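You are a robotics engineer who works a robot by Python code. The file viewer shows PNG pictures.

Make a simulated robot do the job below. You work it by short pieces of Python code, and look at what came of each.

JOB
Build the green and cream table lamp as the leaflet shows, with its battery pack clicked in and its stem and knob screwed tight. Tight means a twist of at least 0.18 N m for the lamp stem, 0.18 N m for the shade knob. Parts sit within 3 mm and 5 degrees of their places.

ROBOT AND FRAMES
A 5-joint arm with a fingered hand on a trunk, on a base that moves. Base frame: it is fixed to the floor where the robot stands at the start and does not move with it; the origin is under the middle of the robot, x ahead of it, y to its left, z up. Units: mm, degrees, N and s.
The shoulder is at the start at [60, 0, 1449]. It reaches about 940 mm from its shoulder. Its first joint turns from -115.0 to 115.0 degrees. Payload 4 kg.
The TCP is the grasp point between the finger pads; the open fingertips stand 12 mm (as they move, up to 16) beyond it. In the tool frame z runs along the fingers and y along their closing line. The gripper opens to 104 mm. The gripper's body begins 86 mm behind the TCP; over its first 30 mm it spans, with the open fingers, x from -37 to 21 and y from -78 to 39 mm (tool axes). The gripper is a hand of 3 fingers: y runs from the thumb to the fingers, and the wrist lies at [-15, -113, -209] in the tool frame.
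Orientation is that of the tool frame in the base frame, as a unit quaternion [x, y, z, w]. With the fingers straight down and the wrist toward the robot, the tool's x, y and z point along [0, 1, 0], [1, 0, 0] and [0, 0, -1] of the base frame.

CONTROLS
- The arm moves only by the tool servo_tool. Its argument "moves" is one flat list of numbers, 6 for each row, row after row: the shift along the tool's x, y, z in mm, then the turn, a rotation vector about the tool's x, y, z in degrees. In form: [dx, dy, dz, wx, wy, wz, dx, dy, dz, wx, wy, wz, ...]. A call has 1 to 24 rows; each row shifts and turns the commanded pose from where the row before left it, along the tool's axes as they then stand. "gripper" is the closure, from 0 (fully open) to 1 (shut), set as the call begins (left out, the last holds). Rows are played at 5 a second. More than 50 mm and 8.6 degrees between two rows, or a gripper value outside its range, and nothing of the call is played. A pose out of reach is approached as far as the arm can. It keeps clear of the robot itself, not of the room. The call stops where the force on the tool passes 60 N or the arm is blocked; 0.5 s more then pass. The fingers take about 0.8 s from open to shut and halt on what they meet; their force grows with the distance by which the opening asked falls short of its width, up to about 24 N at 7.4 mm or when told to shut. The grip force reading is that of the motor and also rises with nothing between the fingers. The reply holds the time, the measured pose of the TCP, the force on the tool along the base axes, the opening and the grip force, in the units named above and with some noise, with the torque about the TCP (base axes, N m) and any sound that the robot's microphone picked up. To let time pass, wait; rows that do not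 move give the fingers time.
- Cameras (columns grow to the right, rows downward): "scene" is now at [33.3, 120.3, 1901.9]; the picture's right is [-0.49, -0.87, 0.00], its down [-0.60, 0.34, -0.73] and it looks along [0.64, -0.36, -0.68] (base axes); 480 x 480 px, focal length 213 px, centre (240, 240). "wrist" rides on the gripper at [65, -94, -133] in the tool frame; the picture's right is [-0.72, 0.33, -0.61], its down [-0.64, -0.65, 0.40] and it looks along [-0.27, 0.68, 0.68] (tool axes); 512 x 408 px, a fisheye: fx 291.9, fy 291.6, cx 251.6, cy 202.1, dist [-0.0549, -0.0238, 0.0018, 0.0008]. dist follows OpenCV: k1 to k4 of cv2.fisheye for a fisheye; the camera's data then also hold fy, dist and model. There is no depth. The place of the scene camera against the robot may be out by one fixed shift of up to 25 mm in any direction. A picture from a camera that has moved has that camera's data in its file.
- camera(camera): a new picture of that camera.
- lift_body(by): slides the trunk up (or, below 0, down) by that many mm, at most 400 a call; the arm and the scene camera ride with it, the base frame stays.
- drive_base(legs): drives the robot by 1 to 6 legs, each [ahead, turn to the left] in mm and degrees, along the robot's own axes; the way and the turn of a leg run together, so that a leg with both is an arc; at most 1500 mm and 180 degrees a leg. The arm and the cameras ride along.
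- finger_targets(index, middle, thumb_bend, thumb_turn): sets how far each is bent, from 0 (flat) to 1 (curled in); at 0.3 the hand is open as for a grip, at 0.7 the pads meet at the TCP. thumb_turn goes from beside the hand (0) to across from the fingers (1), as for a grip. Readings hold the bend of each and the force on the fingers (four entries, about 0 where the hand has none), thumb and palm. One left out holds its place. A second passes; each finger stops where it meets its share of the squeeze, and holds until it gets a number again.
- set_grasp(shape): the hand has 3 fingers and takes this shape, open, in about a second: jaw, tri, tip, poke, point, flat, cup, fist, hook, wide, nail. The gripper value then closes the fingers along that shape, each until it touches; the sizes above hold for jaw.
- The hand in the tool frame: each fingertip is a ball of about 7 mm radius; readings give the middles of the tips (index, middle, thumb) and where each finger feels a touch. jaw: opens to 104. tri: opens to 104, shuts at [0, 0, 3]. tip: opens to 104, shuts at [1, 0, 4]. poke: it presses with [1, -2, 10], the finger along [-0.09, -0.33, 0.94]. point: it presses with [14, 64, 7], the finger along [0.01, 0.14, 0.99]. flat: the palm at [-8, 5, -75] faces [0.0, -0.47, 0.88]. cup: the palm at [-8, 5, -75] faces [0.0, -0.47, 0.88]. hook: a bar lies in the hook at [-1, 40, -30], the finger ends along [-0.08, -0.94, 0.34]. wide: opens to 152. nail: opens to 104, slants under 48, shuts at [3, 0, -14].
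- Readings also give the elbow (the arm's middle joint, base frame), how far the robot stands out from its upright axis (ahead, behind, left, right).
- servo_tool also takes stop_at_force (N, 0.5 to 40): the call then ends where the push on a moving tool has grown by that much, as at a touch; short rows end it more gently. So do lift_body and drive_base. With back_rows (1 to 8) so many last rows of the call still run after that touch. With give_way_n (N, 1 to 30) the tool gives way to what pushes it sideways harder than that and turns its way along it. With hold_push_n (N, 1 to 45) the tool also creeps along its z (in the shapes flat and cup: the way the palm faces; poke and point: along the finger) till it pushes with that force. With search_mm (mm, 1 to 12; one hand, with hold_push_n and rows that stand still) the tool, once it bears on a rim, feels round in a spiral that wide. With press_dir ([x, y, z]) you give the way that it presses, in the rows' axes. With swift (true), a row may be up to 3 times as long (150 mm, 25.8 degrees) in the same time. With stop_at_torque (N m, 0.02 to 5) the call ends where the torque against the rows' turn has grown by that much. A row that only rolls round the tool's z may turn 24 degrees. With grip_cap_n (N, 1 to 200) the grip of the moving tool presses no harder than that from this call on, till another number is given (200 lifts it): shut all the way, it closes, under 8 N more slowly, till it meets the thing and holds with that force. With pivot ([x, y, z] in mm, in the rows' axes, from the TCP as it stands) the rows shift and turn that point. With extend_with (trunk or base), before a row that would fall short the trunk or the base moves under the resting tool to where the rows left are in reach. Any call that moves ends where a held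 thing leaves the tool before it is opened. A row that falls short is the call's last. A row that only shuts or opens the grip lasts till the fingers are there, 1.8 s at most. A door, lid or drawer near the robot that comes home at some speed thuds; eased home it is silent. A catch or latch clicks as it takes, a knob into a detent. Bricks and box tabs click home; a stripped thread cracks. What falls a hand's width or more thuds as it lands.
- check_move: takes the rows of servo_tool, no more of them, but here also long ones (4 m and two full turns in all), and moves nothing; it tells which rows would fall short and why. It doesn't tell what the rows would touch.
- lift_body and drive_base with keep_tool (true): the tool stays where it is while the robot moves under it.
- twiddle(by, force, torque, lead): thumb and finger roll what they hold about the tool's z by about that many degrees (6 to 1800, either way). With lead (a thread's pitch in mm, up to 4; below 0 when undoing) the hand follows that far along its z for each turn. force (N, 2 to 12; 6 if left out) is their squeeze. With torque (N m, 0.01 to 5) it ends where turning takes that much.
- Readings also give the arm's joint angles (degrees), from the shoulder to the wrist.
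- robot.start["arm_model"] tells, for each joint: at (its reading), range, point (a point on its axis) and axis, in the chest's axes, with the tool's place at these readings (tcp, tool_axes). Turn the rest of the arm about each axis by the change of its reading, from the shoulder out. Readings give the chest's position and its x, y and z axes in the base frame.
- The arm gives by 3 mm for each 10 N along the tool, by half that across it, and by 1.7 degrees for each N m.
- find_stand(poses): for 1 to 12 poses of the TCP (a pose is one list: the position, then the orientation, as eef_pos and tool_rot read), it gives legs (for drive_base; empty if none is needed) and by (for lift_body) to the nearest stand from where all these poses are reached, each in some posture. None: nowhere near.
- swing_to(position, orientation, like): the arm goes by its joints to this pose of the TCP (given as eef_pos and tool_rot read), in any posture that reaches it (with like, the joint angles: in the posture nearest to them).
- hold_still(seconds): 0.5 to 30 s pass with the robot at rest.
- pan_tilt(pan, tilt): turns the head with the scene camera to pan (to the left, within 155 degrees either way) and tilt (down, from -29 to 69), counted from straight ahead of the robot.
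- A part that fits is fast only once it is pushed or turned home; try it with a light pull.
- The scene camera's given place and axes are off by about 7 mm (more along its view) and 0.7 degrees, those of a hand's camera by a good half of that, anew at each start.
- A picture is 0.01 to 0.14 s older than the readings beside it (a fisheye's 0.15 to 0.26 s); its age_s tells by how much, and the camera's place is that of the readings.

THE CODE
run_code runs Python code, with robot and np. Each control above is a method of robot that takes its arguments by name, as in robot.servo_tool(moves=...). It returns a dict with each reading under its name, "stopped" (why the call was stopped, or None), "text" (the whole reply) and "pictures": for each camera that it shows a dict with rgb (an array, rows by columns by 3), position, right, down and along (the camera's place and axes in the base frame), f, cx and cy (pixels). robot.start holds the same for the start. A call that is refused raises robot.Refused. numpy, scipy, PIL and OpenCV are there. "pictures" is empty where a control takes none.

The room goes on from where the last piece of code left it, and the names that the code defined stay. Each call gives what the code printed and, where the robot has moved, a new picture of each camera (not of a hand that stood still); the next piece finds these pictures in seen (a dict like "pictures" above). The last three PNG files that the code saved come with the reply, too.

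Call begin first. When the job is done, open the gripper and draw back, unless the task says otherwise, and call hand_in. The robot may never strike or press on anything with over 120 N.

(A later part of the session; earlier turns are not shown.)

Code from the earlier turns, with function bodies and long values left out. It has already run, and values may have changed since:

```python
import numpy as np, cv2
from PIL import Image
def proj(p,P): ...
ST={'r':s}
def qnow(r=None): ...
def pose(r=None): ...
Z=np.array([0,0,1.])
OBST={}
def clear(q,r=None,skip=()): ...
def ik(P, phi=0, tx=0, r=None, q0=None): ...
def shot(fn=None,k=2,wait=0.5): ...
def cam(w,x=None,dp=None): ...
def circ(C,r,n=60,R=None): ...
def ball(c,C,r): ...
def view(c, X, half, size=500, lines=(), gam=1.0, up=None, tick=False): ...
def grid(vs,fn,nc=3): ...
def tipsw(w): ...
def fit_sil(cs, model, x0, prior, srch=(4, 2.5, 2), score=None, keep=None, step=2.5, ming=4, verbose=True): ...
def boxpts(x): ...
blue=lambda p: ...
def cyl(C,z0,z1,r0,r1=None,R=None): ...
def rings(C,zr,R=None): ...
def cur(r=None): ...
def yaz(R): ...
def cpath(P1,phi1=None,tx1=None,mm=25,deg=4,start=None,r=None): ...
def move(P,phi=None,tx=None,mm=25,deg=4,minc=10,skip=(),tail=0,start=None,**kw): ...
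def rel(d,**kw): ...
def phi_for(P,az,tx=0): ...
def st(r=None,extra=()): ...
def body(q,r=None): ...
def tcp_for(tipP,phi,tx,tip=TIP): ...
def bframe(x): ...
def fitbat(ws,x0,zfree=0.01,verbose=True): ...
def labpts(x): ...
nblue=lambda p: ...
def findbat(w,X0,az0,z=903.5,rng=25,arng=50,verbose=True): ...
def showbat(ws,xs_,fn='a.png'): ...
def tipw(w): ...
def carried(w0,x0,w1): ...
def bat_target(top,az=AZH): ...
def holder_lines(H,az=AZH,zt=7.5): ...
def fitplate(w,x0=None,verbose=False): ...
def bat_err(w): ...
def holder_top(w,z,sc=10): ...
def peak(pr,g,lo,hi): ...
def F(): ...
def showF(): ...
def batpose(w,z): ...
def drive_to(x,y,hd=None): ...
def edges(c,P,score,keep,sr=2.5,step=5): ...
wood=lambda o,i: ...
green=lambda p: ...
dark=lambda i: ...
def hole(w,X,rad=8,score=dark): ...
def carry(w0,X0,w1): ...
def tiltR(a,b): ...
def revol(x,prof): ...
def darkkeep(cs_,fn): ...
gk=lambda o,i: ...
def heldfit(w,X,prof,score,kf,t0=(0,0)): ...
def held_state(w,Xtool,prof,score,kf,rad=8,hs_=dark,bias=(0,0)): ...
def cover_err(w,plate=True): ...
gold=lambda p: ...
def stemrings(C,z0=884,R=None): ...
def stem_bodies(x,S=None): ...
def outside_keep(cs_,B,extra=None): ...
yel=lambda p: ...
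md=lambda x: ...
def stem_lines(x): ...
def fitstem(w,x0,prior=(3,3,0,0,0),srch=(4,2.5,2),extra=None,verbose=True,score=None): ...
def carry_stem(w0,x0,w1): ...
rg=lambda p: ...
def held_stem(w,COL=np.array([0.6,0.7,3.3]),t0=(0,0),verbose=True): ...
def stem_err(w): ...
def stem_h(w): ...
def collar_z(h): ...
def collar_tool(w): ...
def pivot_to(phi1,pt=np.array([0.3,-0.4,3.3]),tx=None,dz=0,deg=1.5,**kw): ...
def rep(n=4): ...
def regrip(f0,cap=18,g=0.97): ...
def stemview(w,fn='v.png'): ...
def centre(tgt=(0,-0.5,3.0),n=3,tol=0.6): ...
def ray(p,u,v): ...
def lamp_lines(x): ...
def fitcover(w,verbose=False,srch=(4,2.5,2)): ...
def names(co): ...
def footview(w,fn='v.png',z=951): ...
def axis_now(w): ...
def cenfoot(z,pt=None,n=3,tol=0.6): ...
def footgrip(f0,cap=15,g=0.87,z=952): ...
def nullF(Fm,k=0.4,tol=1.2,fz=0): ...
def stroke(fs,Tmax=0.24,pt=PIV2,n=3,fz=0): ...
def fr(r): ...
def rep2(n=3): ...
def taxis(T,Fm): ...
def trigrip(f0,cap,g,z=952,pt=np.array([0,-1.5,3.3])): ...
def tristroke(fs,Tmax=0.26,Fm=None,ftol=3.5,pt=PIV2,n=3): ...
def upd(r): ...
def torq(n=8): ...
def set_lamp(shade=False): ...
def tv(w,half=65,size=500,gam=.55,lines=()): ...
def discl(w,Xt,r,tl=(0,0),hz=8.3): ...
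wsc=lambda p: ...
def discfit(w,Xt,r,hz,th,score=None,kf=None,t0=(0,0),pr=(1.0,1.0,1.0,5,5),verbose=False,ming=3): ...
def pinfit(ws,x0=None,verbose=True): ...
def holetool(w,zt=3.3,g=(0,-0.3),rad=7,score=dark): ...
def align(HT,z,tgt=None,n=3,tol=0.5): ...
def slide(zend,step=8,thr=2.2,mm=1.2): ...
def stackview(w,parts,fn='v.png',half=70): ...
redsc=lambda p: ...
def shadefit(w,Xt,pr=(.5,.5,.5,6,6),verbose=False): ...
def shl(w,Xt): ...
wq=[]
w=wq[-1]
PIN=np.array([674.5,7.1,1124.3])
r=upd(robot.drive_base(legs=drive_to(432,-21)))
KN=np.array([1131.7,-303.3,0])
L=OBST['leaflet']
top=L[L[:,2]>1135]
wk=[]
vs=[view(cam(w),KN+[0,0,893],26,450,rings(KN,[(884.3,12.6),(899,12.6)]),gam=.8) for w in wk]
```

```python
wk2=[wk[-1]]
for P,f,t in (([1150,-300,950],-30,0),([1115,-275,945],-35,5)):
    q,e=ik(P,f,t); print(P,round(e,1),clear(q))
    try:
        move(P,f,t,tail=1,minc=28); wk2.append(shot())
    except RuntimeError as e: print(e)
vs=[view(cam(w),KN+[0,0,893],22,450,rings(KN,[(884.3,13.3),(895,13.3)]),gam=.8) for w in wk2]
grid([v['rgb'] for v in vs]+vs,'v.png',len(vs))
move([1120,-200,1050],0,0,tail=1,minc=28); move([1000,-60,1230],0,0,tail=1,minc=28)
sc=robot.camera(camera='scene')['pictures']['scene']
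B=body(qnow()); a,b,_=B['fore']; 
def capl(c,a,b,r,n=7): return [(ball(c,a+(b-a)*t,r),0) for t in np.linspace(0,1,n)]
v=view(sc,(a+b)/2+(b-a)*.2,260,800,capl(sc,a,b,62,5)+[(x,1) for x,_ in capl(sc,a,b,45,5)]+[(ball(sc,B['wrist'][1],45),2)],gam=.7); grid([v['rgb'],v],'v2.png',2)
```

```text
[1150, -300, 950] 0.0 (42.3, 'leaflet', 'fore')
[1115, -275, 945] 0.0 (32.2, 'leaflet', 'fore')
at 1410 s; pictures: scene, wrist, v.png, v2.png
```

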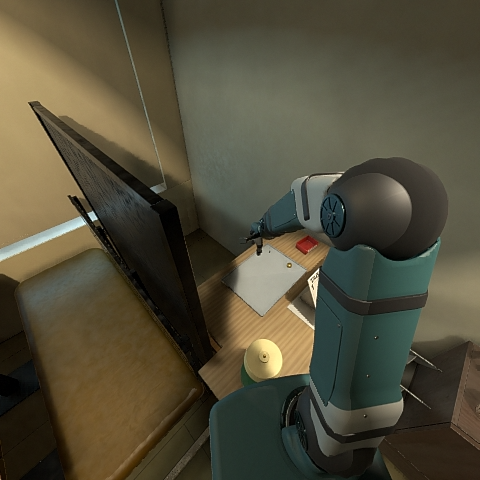

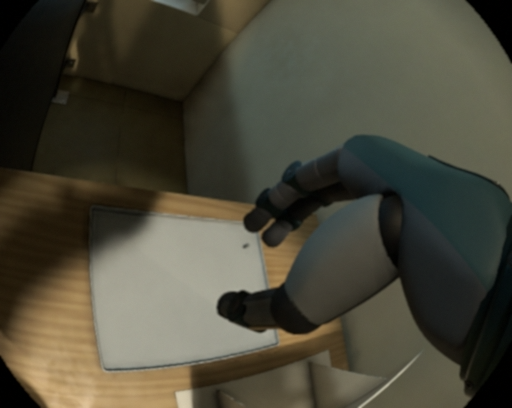

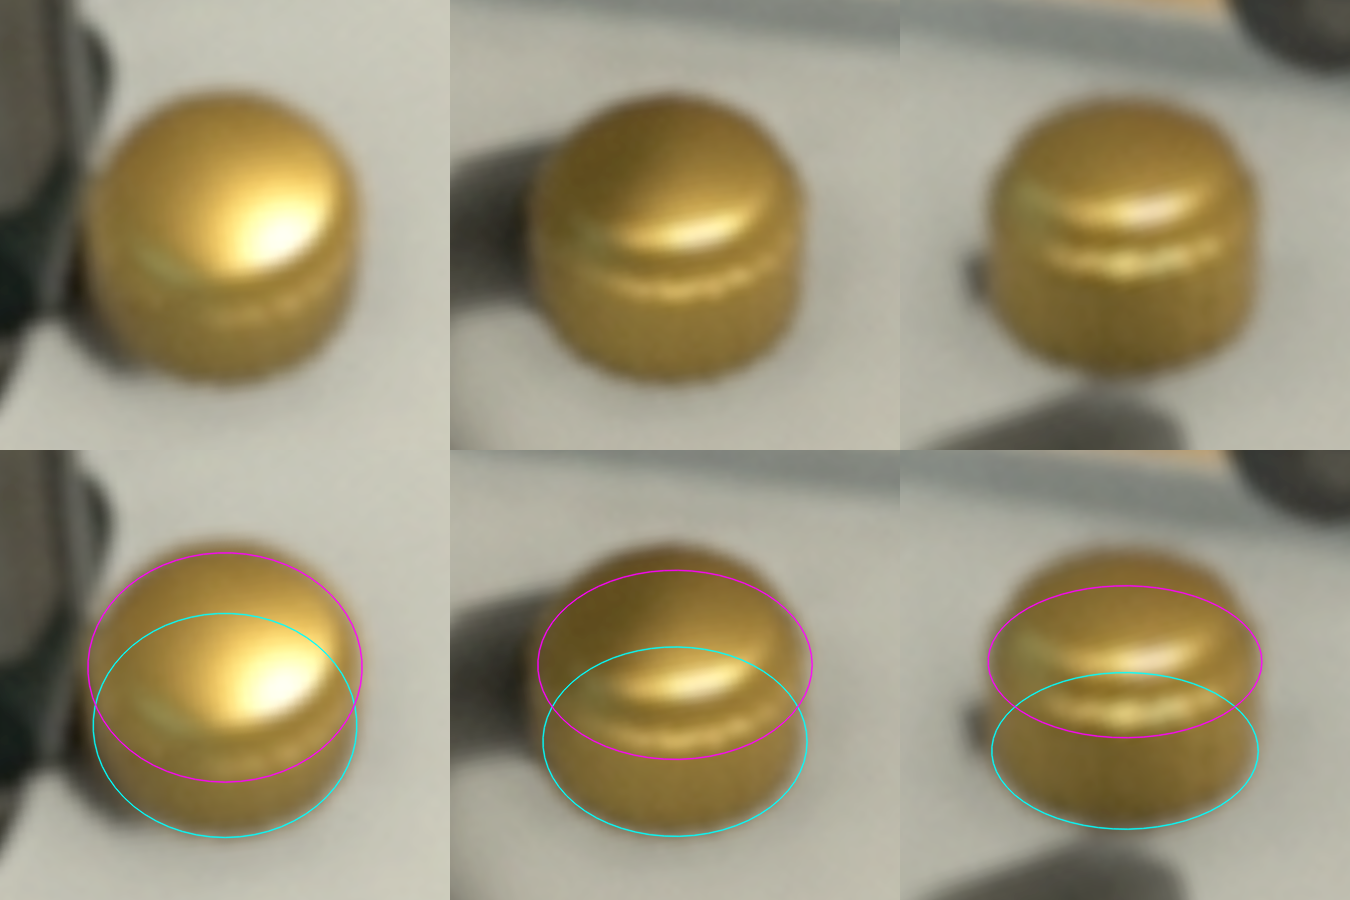

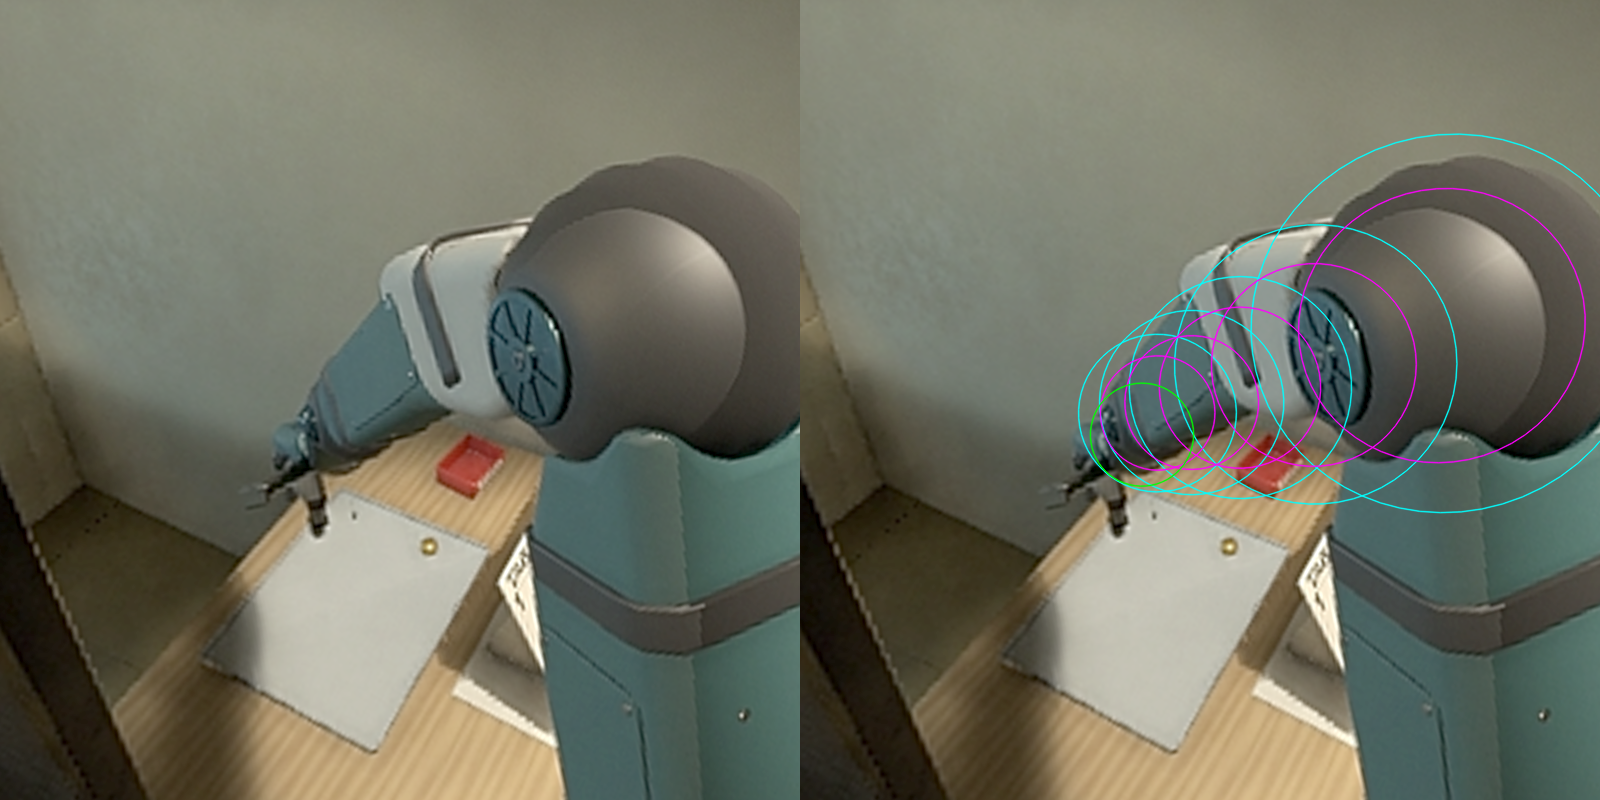

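```python
cs_=[cam(w) for w in wk2]
def kprof(r=13.3,h=12.2,H=20.5): return [(0,r),(h,r)]+[(h+(H-h)*np.sin(a),(r-0.6)*np.cos(a)) for a in np.radians([20,40,60,80])]
xk2=fit_sil(cs_,lambda x:revol([x[0],x[1],884.3,0,0],kprof(*x[2:])),[1131.8,-303,13.3,12.2,20.5],[2,2,.6,.6,2],score=yel,step=1.5)
KN=np.r_[xk2[:2],0]
for z in (1050,1000,950,920,897): print(z,clear(ik(KN+[0,0,z],-3,0)[0]))
upd(robot.set_grasp(shape='tip')); upd(robot.servo_tool(moves=[0]*6,gripper=0.6,grip_cap_n=3))
move([1150,-240,1000],-3,0,tail=1,minc=25); move([1145,-295,935],-3,0,tail=1,minc=20)
KPT=np.array([0.2,-0.6,3.5])
move(tcp_for(KN+[0,0,916],-3,0,KPT),-3,0,mm=6,tail=1,minc=12); w=shot('w.png'); st(); print(clear(qnow()))
def knobl(C,R=None): return [circ(np.array(C)+(Z if R is None else R[:,2])*z,r,R=R) for z,r in kprof(*xk2[2:])[:2]]
v=view(cam(w),KN+[0,0,900],40,600,knobl(KN+[0,0,884.3])+[ball(cam(w),t,7) for t in tipsw(w)],gam=.7); grid([v['rgb'],v],'v2.png',2)
```

```text
fit [1132.07 -303.2    12.7    11.67   19.41] sd [0.08 0.06 0.06 0.3  0.18] n 226 med 0.21
1050 (84.8, 'leaflet', 'wrist')
1000 (62.2, 'leaflet', 'fore')
950 (38.5, 'leaflet', 'fore')
920 (25.0, 'leaflet', 'fore')
897 (14.5, 'leaflet', 'fore')
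t=1419.1 P=[1132.8 -305.6  919.1] phi=-3.1 tx=-0.1 yaz=-20.5 F=[-0.04, 0.23, -0.03] T=[0.01, -0.01, 0.0] w=42.1 g=0.0 ff=[0.0, 0.0, 0.0, 0.0, 0.0, 0.0] tips=[[0.5, 27.2, 4.3], [-8.4, -4.0, -46.5], [0.3, -29.6, 2.8]] stop=None
(23.4, 'leaflet', 'fore')
at 1419 s; pictures: scene, wrist, w.png, v2.png
```

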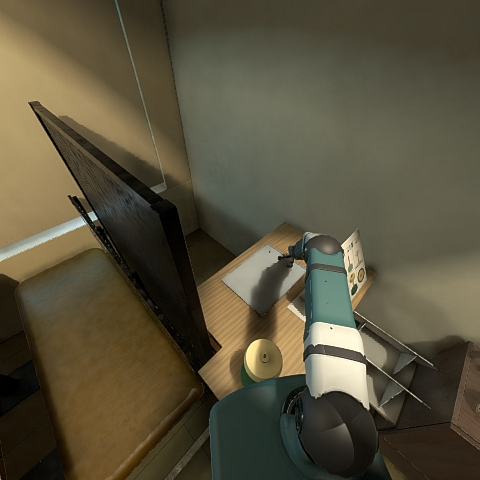

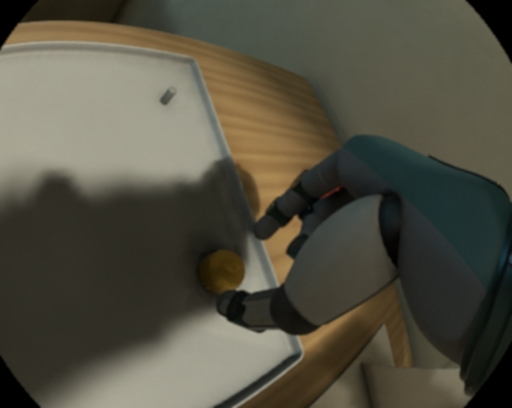

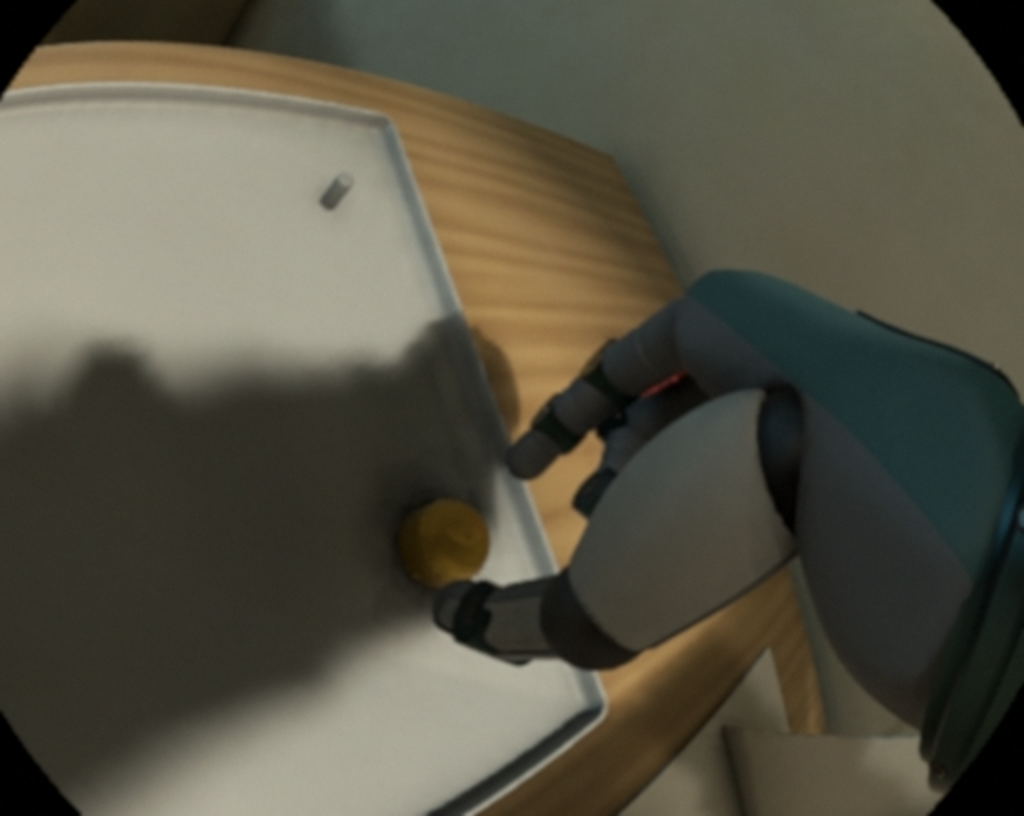

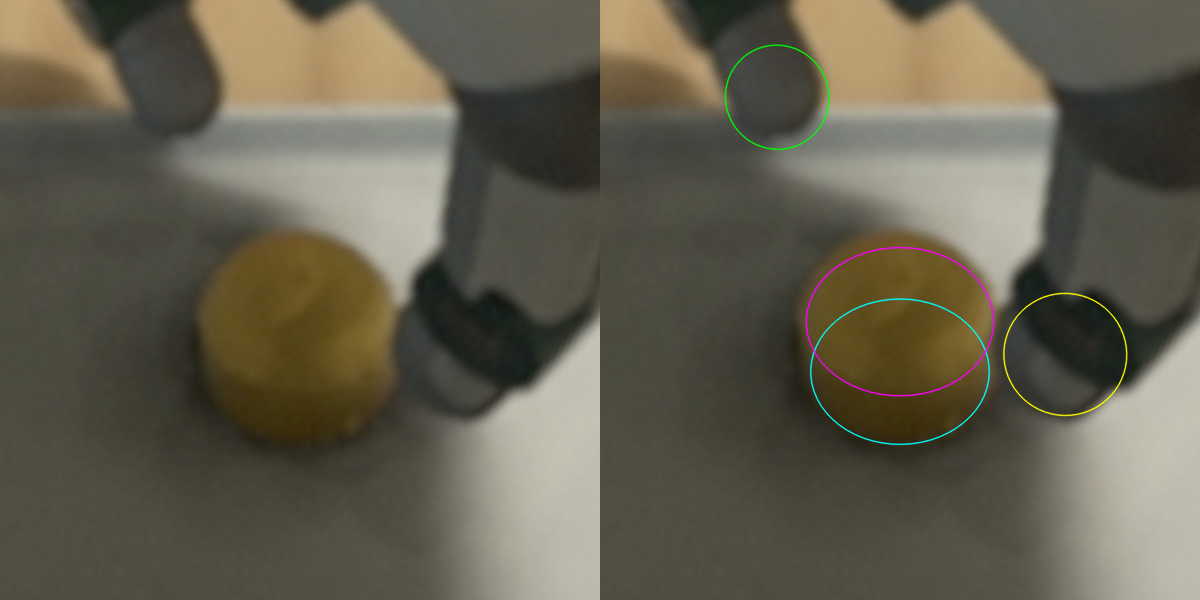

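```python
KP=kprof(13.1,11.8,19.8)
def knobfit(w,X0,pr=(2,2,0,0,0),verbose=False,t0=(0,0)):
    c=cam(w)
    def kf(o,i): return (yel(i)>60)&(o.sum(-1)>0.0)
    tp=[proj(c,t) for t in tipsw(w)]
    def keep(bi,P,u,vi):
        ok=darkkeep([c],kf)(bi,P,u,vi)
        ok&=(np.linalg.norm(u-tp[2],axis=1)>19)&(np.linalg.norm(u-tp[0],axis=1)>13)&(np.linalg.norm(u-tp[1],axis=1)>13)
        return ok
    return fit_sil([c],lambda x:revol(x,KP),[*X0,*t0],pr,score=yel,keep=keep,step=1.5,verbose=verbose)
upd(robot.servo_tool(moves=[0]*6,gripper=0.66))
x=knobfit(w,KN+[0,0,884.3],verbose=True); KN=np.r_[x[:2],0]
move(tcp_for(KN+[0,0,898],-3,0,KPT),-3,0,mm=3,tail=1,minc=12,stop_at_force=2)
for i in range(3):
    w=shot(); x=knobfit(w,KN+[0,0,884.3],verbose=True); p,R=cam(w)['fp']; d=np.r_[x[:2],896.5]-(p+R@KPT); print(d)
    if np.linalg.norm(d[:2])<0.6: break
    rel(d,tail=1,minc=10)
rel([0,0,-7],mm=0.7,stop_at_force=1.6,minc=10); rep2(2); w=shot('w.png'); print(pose()[0],clear(qnow()))
x=knobfit(w,KN+[0,0,884.3],verbose=True); p,R=cam(w)['fp']; print(R.T@(x[:3]-p))
v=view(cam(w),KN+[0,0,893],32,600,knobl(x[:3])+[ball(cam(w),t,7) for t in tipsw(w)],gam=.7); grid([v['rgb'],v],'v2.png',2)
```

```text
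fit [1132.94 -303.57  884.3     0.      0.  ] sd [0.07 0.06 0.   0.   0.  ] n 76 med 0.22
fit [1133.68 -303.89  884.3     0.      0.  ] sd [0.09 0.06 0.   0.   0.  ] n 74 med 0.36
[-0.844  0.863 -0.812]
fit [1132.91 -304.06  884.3     0.      0.  ] sd [0.08 0.06 0.   0.   0.  ] n 78 med 0.25
[-0.318 -0.245 -0.607]
   >> stopped in row 9 : the force on the tool changed by as much as was asked; the commanded pose now lies on the row's line, as far along as the tool got
STOPPED stopped in row 9: the force on the tool changed by as much as was asked; the commanded pose now lies on the row's line, as far along as the tool got
phi=-3.0 tx=-0.1 yaz=-20.5 G=[1133.8 -301.8  892.9] T=[-0.005 -0.02   0.015] F=[-0.1  -0.01  0.56] g=0.0 ff=[0.2, 0.0, 0.3] tips=[[0.1, 25.2, 4.0], [-8.4, -4.0, -46.5], [0.3, -25.6, 3.0]] touch=None 
[1134.1 -302.2  896.2] (14.5, 'leaflet', 'fore')
fit [1133.13 -303.19  884.3     0.      0.  ] sd [0.08 0.06 0.   0.   0.  ] n 72 med 0.3
[-0.506 -0.564 12.076]
at 1427 s; pictures: scene, wrist, w.png, v2.png
```

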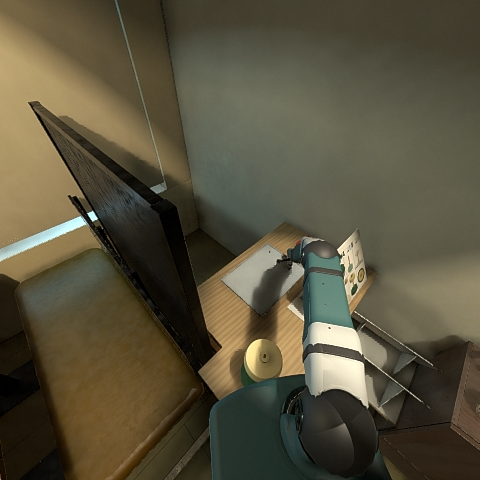

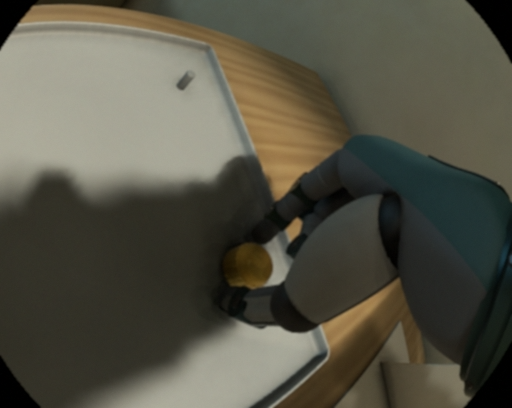

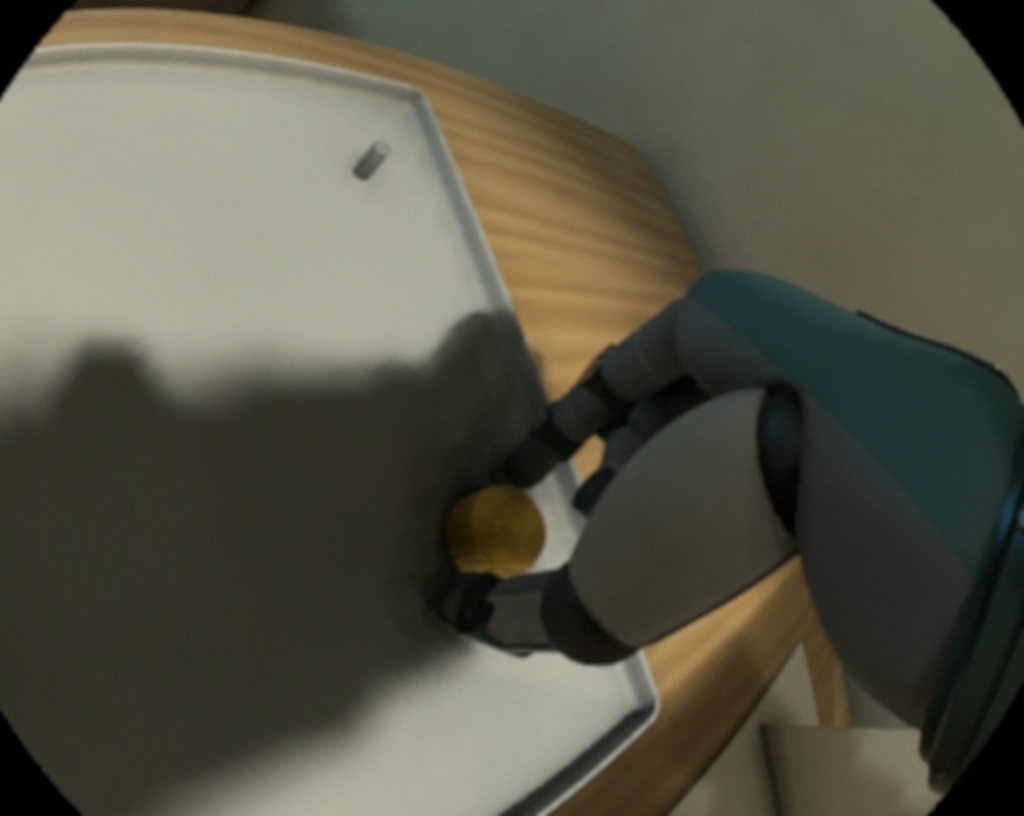

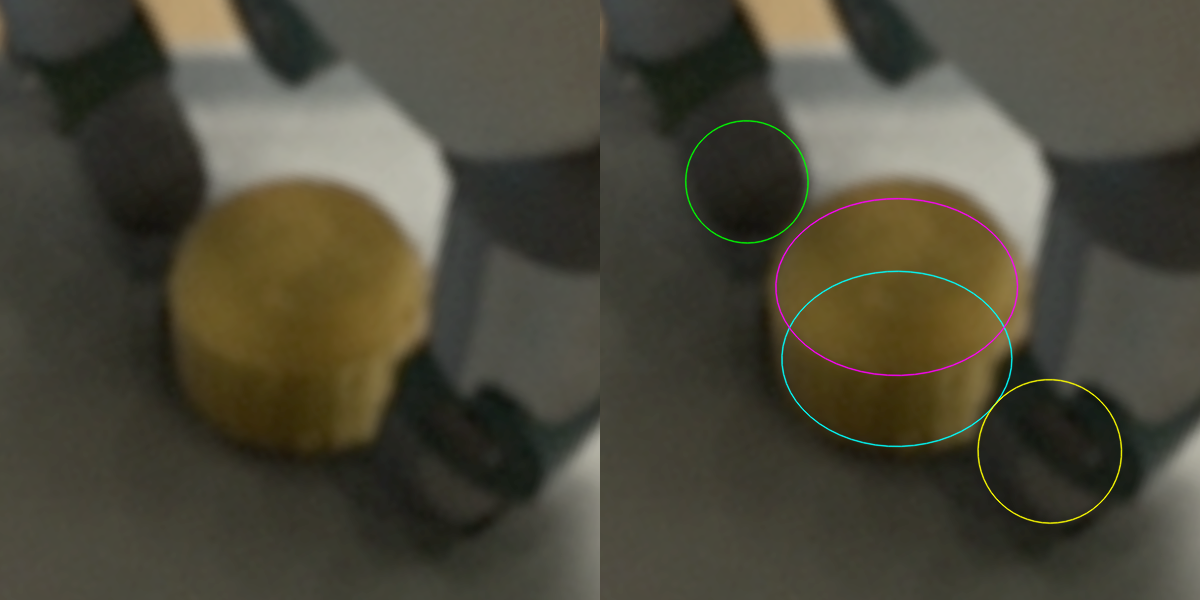

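```python
upd(robot.servo_tool(moves=[-0.8,0,-0.4,0,0,0]+[0]*6)); 
upd(robot.servo_tool(moves=[0]*6,gripper=0.72,grip_cap_n=3)); rep2(1)
upd(robot.servo_tool(moves=[0]*18,gripper=0.8,grip_cap_n=3)); rep2(1)
upd(robot.servo_tool(moves=[0]*18,gripper=0.83,grip_cap_n=6)); rep2(2); wA=shot()
KP=kprof(13.5,12,20.2)
xA=knobfit(wA,np.r_[x[:2],884.3],verbose=True); p,R=cam(wA)['fp']; KT=R.T@(xA[:3]-p); print(KT)
rel([0,0,4],mm=1,tail=1,minc=10); rep2(1)
rel([0,0,14],mm=4,tail=1,minc=10); rep2(2); w1=shot(); upd(robot.hold_still(seconds=6)); rep2(1); w2=shot()
def kv(w,KT,half=28,size=450):
    c=cam(w); p,R=c['fp']; X=p+R@KT; return view(c,X+[0,0,9],half,size,[circ(X,13.5),circ(X+[0,0,12],13.5)],gam=.7)
grid([kv(k,KT) for k in (wA,w1,w2)],'v.png',3)
```

```text
>> stopped in row 1 : the held thing left the tool; the commanded pose is now the measured one
phi=-3.1 tx=-0.1 yaz=-20.4 G=[1132.6 -303.   893.2] T=[ 0.    0.   -0.02] F=[-0.11 -0.19  0.28] g=0.3 ff=[0.8, 0.0, 1.2] tips=[[0.3, 18.9, 3.0], [-8.3, -3.5, -52.5], [1.0, -19.8, 2.8]] touch=[[0.2, 13.0, 4.2], None, [0.8, -14.8, 3.9]] 
phi=-3.1 tx=-0.1 yaz=-20.4 G=[1132.6 -303.1  893.1] T=[ 0.01 -0.01  0.02] F=[-0.07 -0.32 -0.22] g=3.1 ff=[2.3, 0.0, 2.5] tips=[[0.7, 19.1, 3.0], [-8.5, -3.5, -52.9], [0.4, -20.4, 3.7]] touch=[[0.6, 14.7, 4.4], None, [1.0, -14.2, 2.9]] 
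phi=-3.1 tx=-0.1 yaz=-20.4 G=[1132.6 -303.   893.4] T=[0.    0.035 0.01 ] F=[-0.06  0.    1.  ] g=5.9 ff=[5.8, 0.1, 6.1] tips=[[0.0, 17.7, 4.3], [-7.7, -2.0, -59.1], [0.3, -18.8, 3.0]] touch=[[-0.2, 14.4, 3.6], None, [1.5, -14.4, 3.5]] 
fit [1132.83 -304.13  884.3     0.      0.  ] sd [0.11 0.09 0.   0.   0.  ] n 51 med 0.36
[ 0.194  0.693 12.217]
phi=-3.1 tx=-0.1 yaz=-20.5 G=[1131.5 -304.1  897.2] T=[-0.02  0.04 -0.01] F=[-0.01  0.42 -0.65] g=6.0 ff=[5.4, 0.0, 5.5] tips=[[0.0, 17.7, 4.3], [-7.7, -2.0, -59.1], [0.3, -18.8, 3.0]] touch=[[-1.0, 13.9, 4.5], None, [1.0, -13.3, 1.9]] 
phi=-3.1 tx=-0.1 yaz=-20.5 G=[1130.6 -303.6  910.3] T=[ 0.015  0.    -0.01 ] F=[-0.19 -0.01 -0.62] g=5.9 ff=[5.5, 0.1, 5.4] tips=[[0.0, 17.7, 4.3], [-7.7, -2.0, -59.1], [0.3, -18.8, 3.0]] touch=[[-1.5, 13.8, 4.1], None, [0.9, -13.0, 3.0]] 
phi=-3.1 tx=-0.1 yaz=-20.5 G=[1130.6 -303.6  910.3] T=[0.   0.   0.05] F=[-0.06  0.08 -0.79] g=5.7 ff=[5.2, 0.0, 5.0] tips=[[0.8, 19.2, 3.4], [-7.7, -2.0, -59.1], [0.1, -18.9, 2.9]] touch=[[-1.4, 14.5, 4.3], None, [1.0, -12.4, 2.7]]
at 1444 s; pictures: scene, wrist, v.png
```

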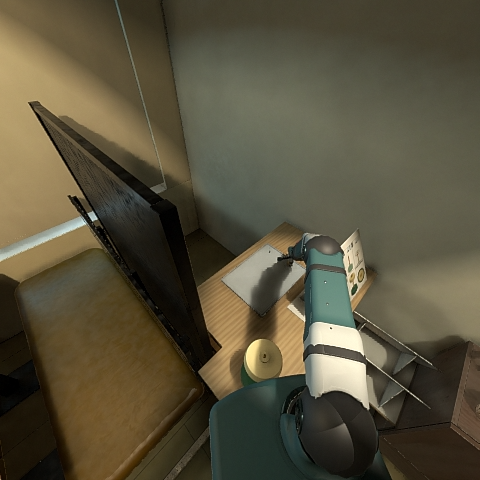

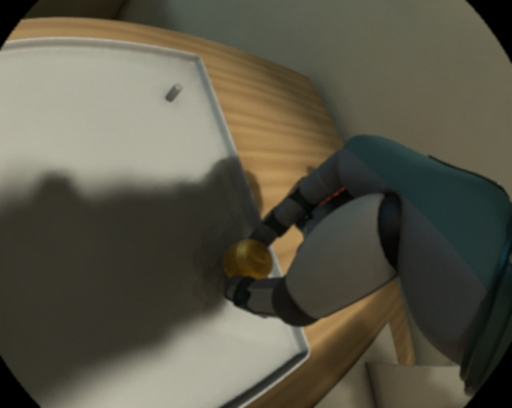

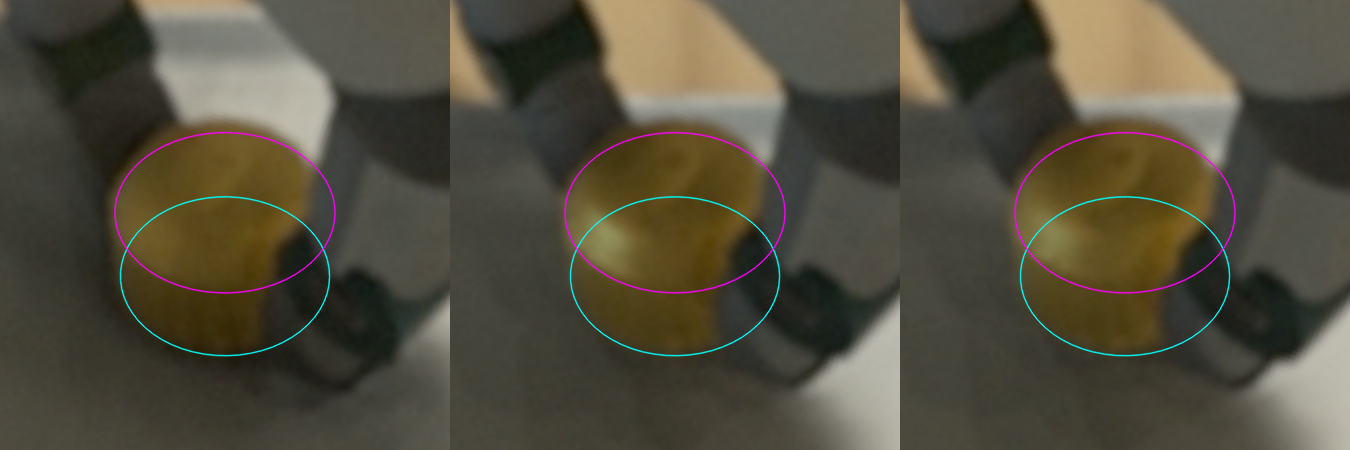

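```python
move([1135,-298,960],-3,0,mm=10,minc=10); move([1120,-200,1050],-3,0,mm=14,minc=25); move([1000,-60,1230],-3,0,mm=16,tail=1,minc=25)
sc2=robot.camera(camera='scene')['pictures']['scene']
X=np.array([900,-300,1000.])
grid([view(sc,X,250,500,gam=.7),view(sc2,X,250,500,gam=.7)],'v2.png',2)
move([950,-12,1185],-3,0,mm=14,tail=1); st()
assert ST['r']['finger forces'][4]>3
r=upd(robot.drive_base(legs=[[-90,0],[-90,0],[-90,0]])); print(r['robot x, y, heading'],r['chest position'])
OBST.pop('lamp',None)
wp=[]
for P in ([735,-35,1160],[700,-50,1150],[720,10,1150]):
    move(P,-3,0,mm=15,tail=1); wp.append(shot())
vs=[view(cam(w),PIN,18,400,rings(PIN*[1,1,0],[(1124.3,3.5),(1114,15)]),gam=.8) for w in wp]
grid([v['rgb'] for v in vs]+vs,'v.png',3); st()
for k in [wA]+wp:
    p,R=cam(k)['fp']; x=knobfit(k,p+R@KT,pr=(1,1,.5,4,4)); print((R.T@(x[:3]-p)).round(2),x[3:].round(1))
```

```text
t=1453.3 P=[ 951.6  -12.3 1186. ] phi=-3.1 tx=-0.2 yaz=4.1 F=[0.6, 0.8, -1.3] T=[-0.01, 0.01, 0.01] w=24.8 g=6.3 ff=[4.9, 0.0, 0.0, 0.0, 5.1, 0.0] tips=[[-0.5, 17.6, 2.6], [-7.7, -2.0, -59.1], [1.2, -19.1, 3.0]] stop=None
    touch : [[-0.9, 13.0, 2.9], None, [0.8, -12.9, 3.0]]
[159.5, -2.5, -3.4] [163.9, -5.6, 1362.8]
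t=1461.7 P=[ 721.1   10.2 1152.3] phi=-3.2 tx=-0.1 yaz=4.9 F=[-0.48, -0.02, -0.54] T=[0.0, 0.01, 0.05] w=21.8 g=5.8 ff=[4.9, 0.1, 0.0, 0.0, 5.0, 0.1] tips=[[0.0, 18.7, 4.3], [-7.7, -2.0, -59.1], [-0.5, -17.8, 3.2]] stop=None
    touch : [[-1.2, 14.2, 3.9], None, [0.7, -12.8, 3.3]]
[-1.62  3.86 15.55] [-6.2 -0.2]
[-1.61  2.85 15.37] [0.8 4.8]
[-2.57  4.63 16.17] [-5.   0.5]
[-3.85  6.2  19.33] [-4.1 -0.1]
at 1462 s; pictures: scene, wrist, v2.png, v.png
```

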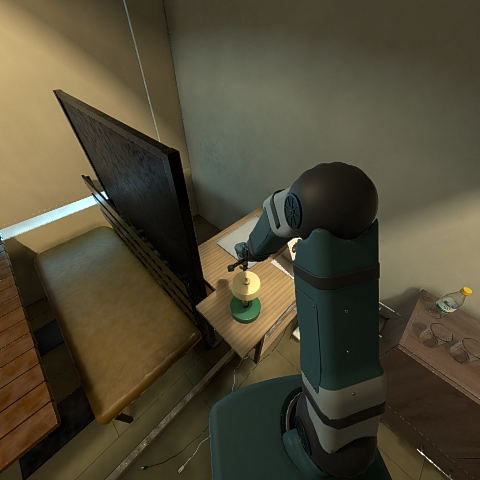

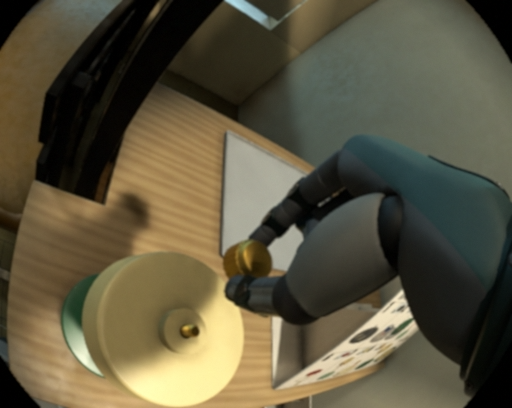

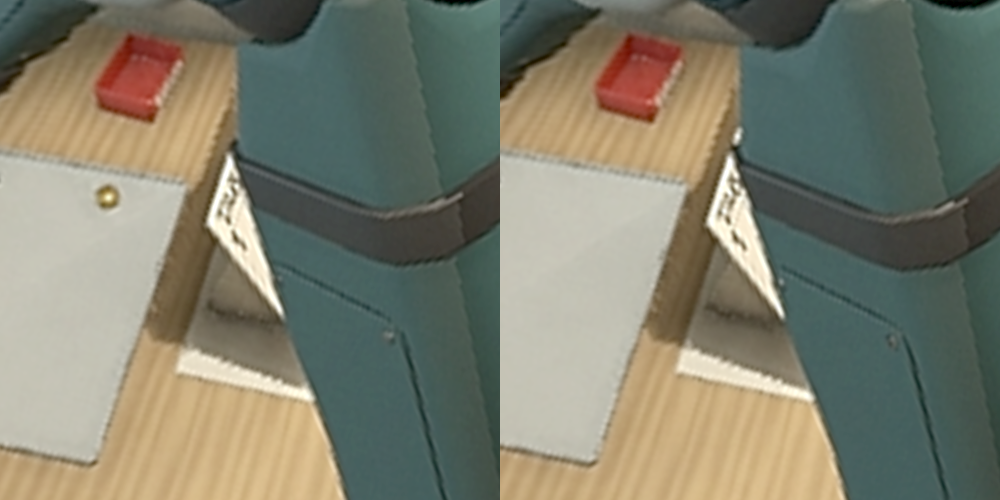

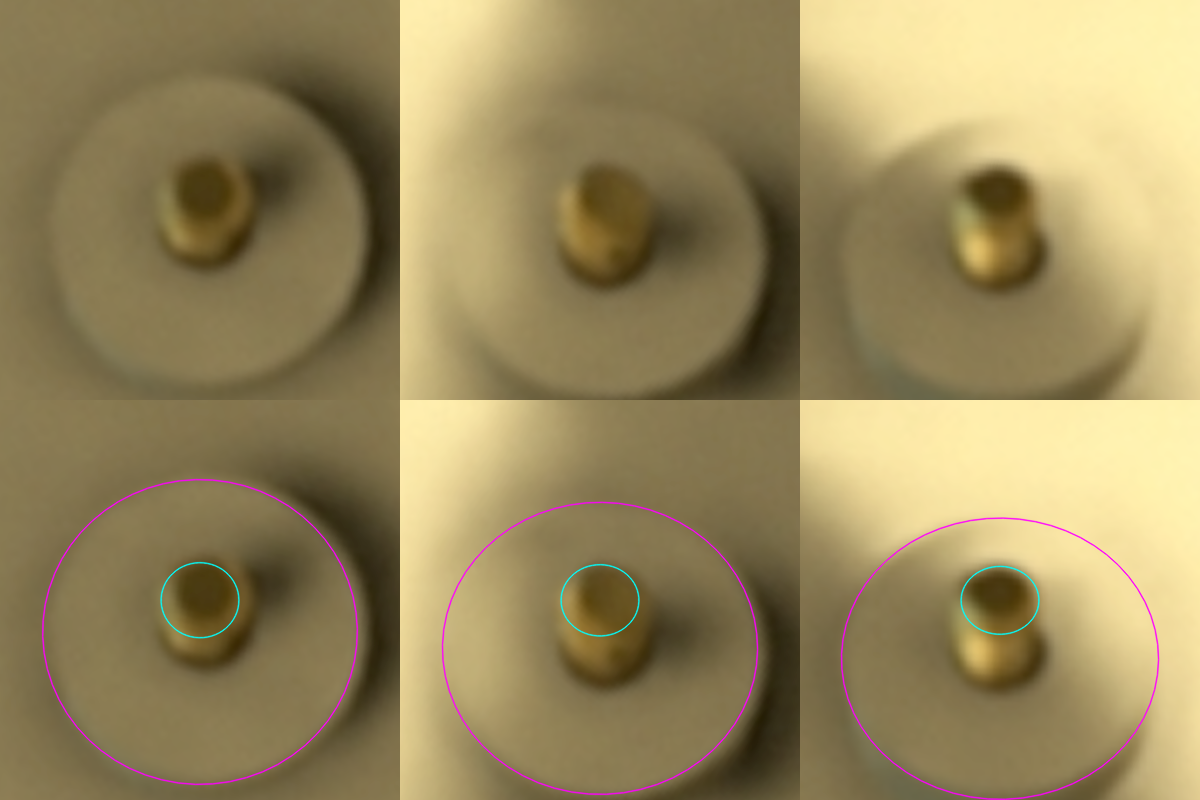

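```python
PIN=np.array([674.7,6.8,1124.3])
KT=np.array([0.4,0.3,12.2])
move(tcp_for(PIN+[0,0,12],-3,0,KT),-3,0,mm=10,tail=1); w=shot('w.png')
grid([kv(k,KT,half=22) for k in (wA,w2,wp[0],wp[1],wp[2],w)],'v.png',3); st()
```

```text
t=1463.5 P=[ 671.7    7.1 1146.1] phi=-3.1 tx=0.3 yaz=4.5 F=[-0.3, 0.12, -0.14] T=[0.03, -0.02, -0.01] w=22.7 g=5.7 ff=[5.1, 0.0, 0.0, 0.0, 5.0, 0.0] tips=[[0.0, 18.4, 3.4], [-7.7, -2.0, -59.1], [0.3, -18.2, 2.6]] stop=None
    touch : [[-0.9, 14.2, 4.2], None, [2.7, -12.2, 3.1]]
at 1464 s; pictures: scene, wrist, w.png, v.png
```

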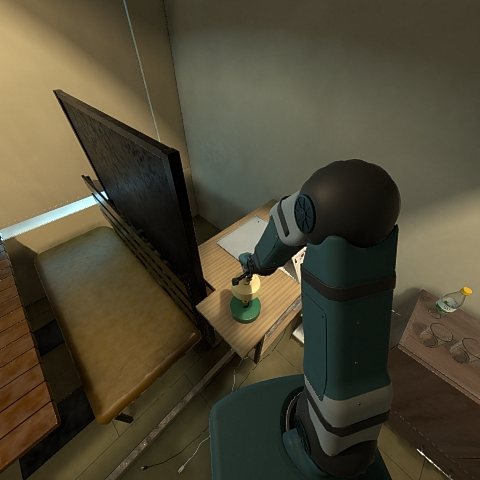

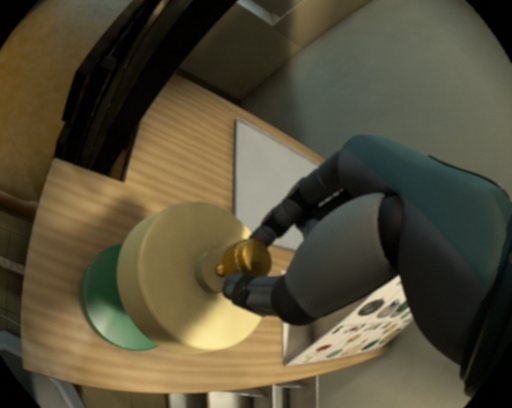

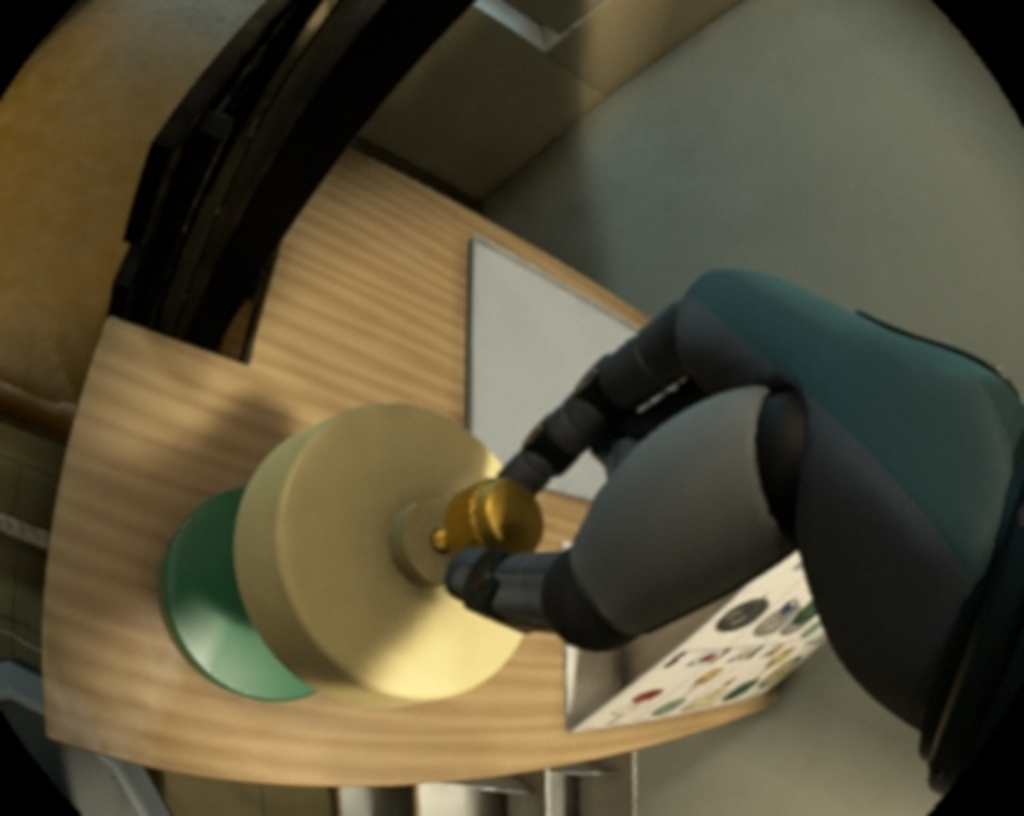

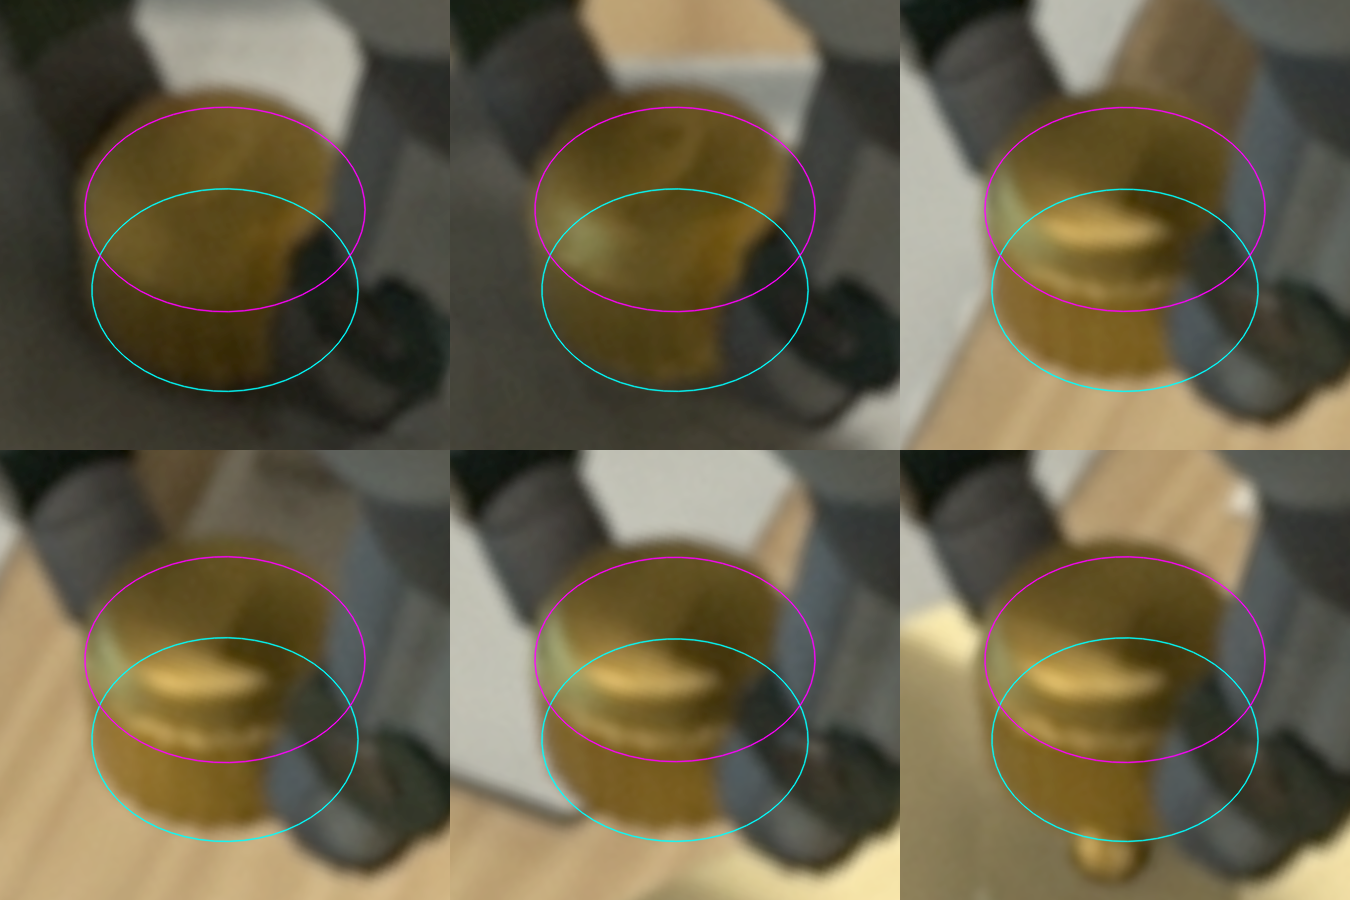

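```python
KT=np.array([0.5,0.6,12.2])
w=align(KT,PIN[2]+9,n=5,tol=0.6)
v1=kv(w,KT,half=22)
r=rel([0,0,-17],mm=0.75,stop_at_force=1.5); rep2(2); w=shot(); p,R=cam(w)['fp']; print('knob bottom',p+R@KT)
def kv2(w,half=26,size=500):
    c=cam(w); p,R=c['fp']; X=p+R@KT; return view(c,X+[0,0,4],half,size,[circ(X,13.5),circ(X+[0,0,12],13.5),circ(np.r_[PIN[:2],1114],15)],gam=.7)
v=kv2(w); grid([cv2.resize(v1['im'],(500,500)),v['rgb'],v],'v.png',3)
```

```text
d [ 1.65  0.21 -0.93] cover [673.6   7.    0. ]
d [ 0.11  0.74 -0.7 ] cover [672.9   6.9   0. ]
d [-0.09 -0.48  0.33] cover [672.9   6.8   0. ]
   >> stopped in row 18 : the force on the tool changed by as much as was asked; the commanded pose now lies on the row's line, as far along as the tool got
STOPPED stopped in row 18: the force on the tool changed by as much as was asked; the commanded pose now lies on the row's line, as far along as the tool got
phi=-3.0 tx=0.3 yaz=4.6 G=[ 674.6    8.3 1132.8] T=[-0.025  0.     0.015] F=[-0.42 -0.24 -0.5 ] g=6.3 ff=[4.7, 0.1, 5.0] tips=[[0.0, 18.4, 3.4], [-7.7, -2.0, -59.1], [-0.9, -19.4, 3.3]] touch=[[-0.6, 13.2, 3.9], None, [-0.3, -13.2, 2.8]] 
knob bottom [ 675.929    8.448 1122.917]
at 1472 s; pictures: scene, wrist, v.png
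```

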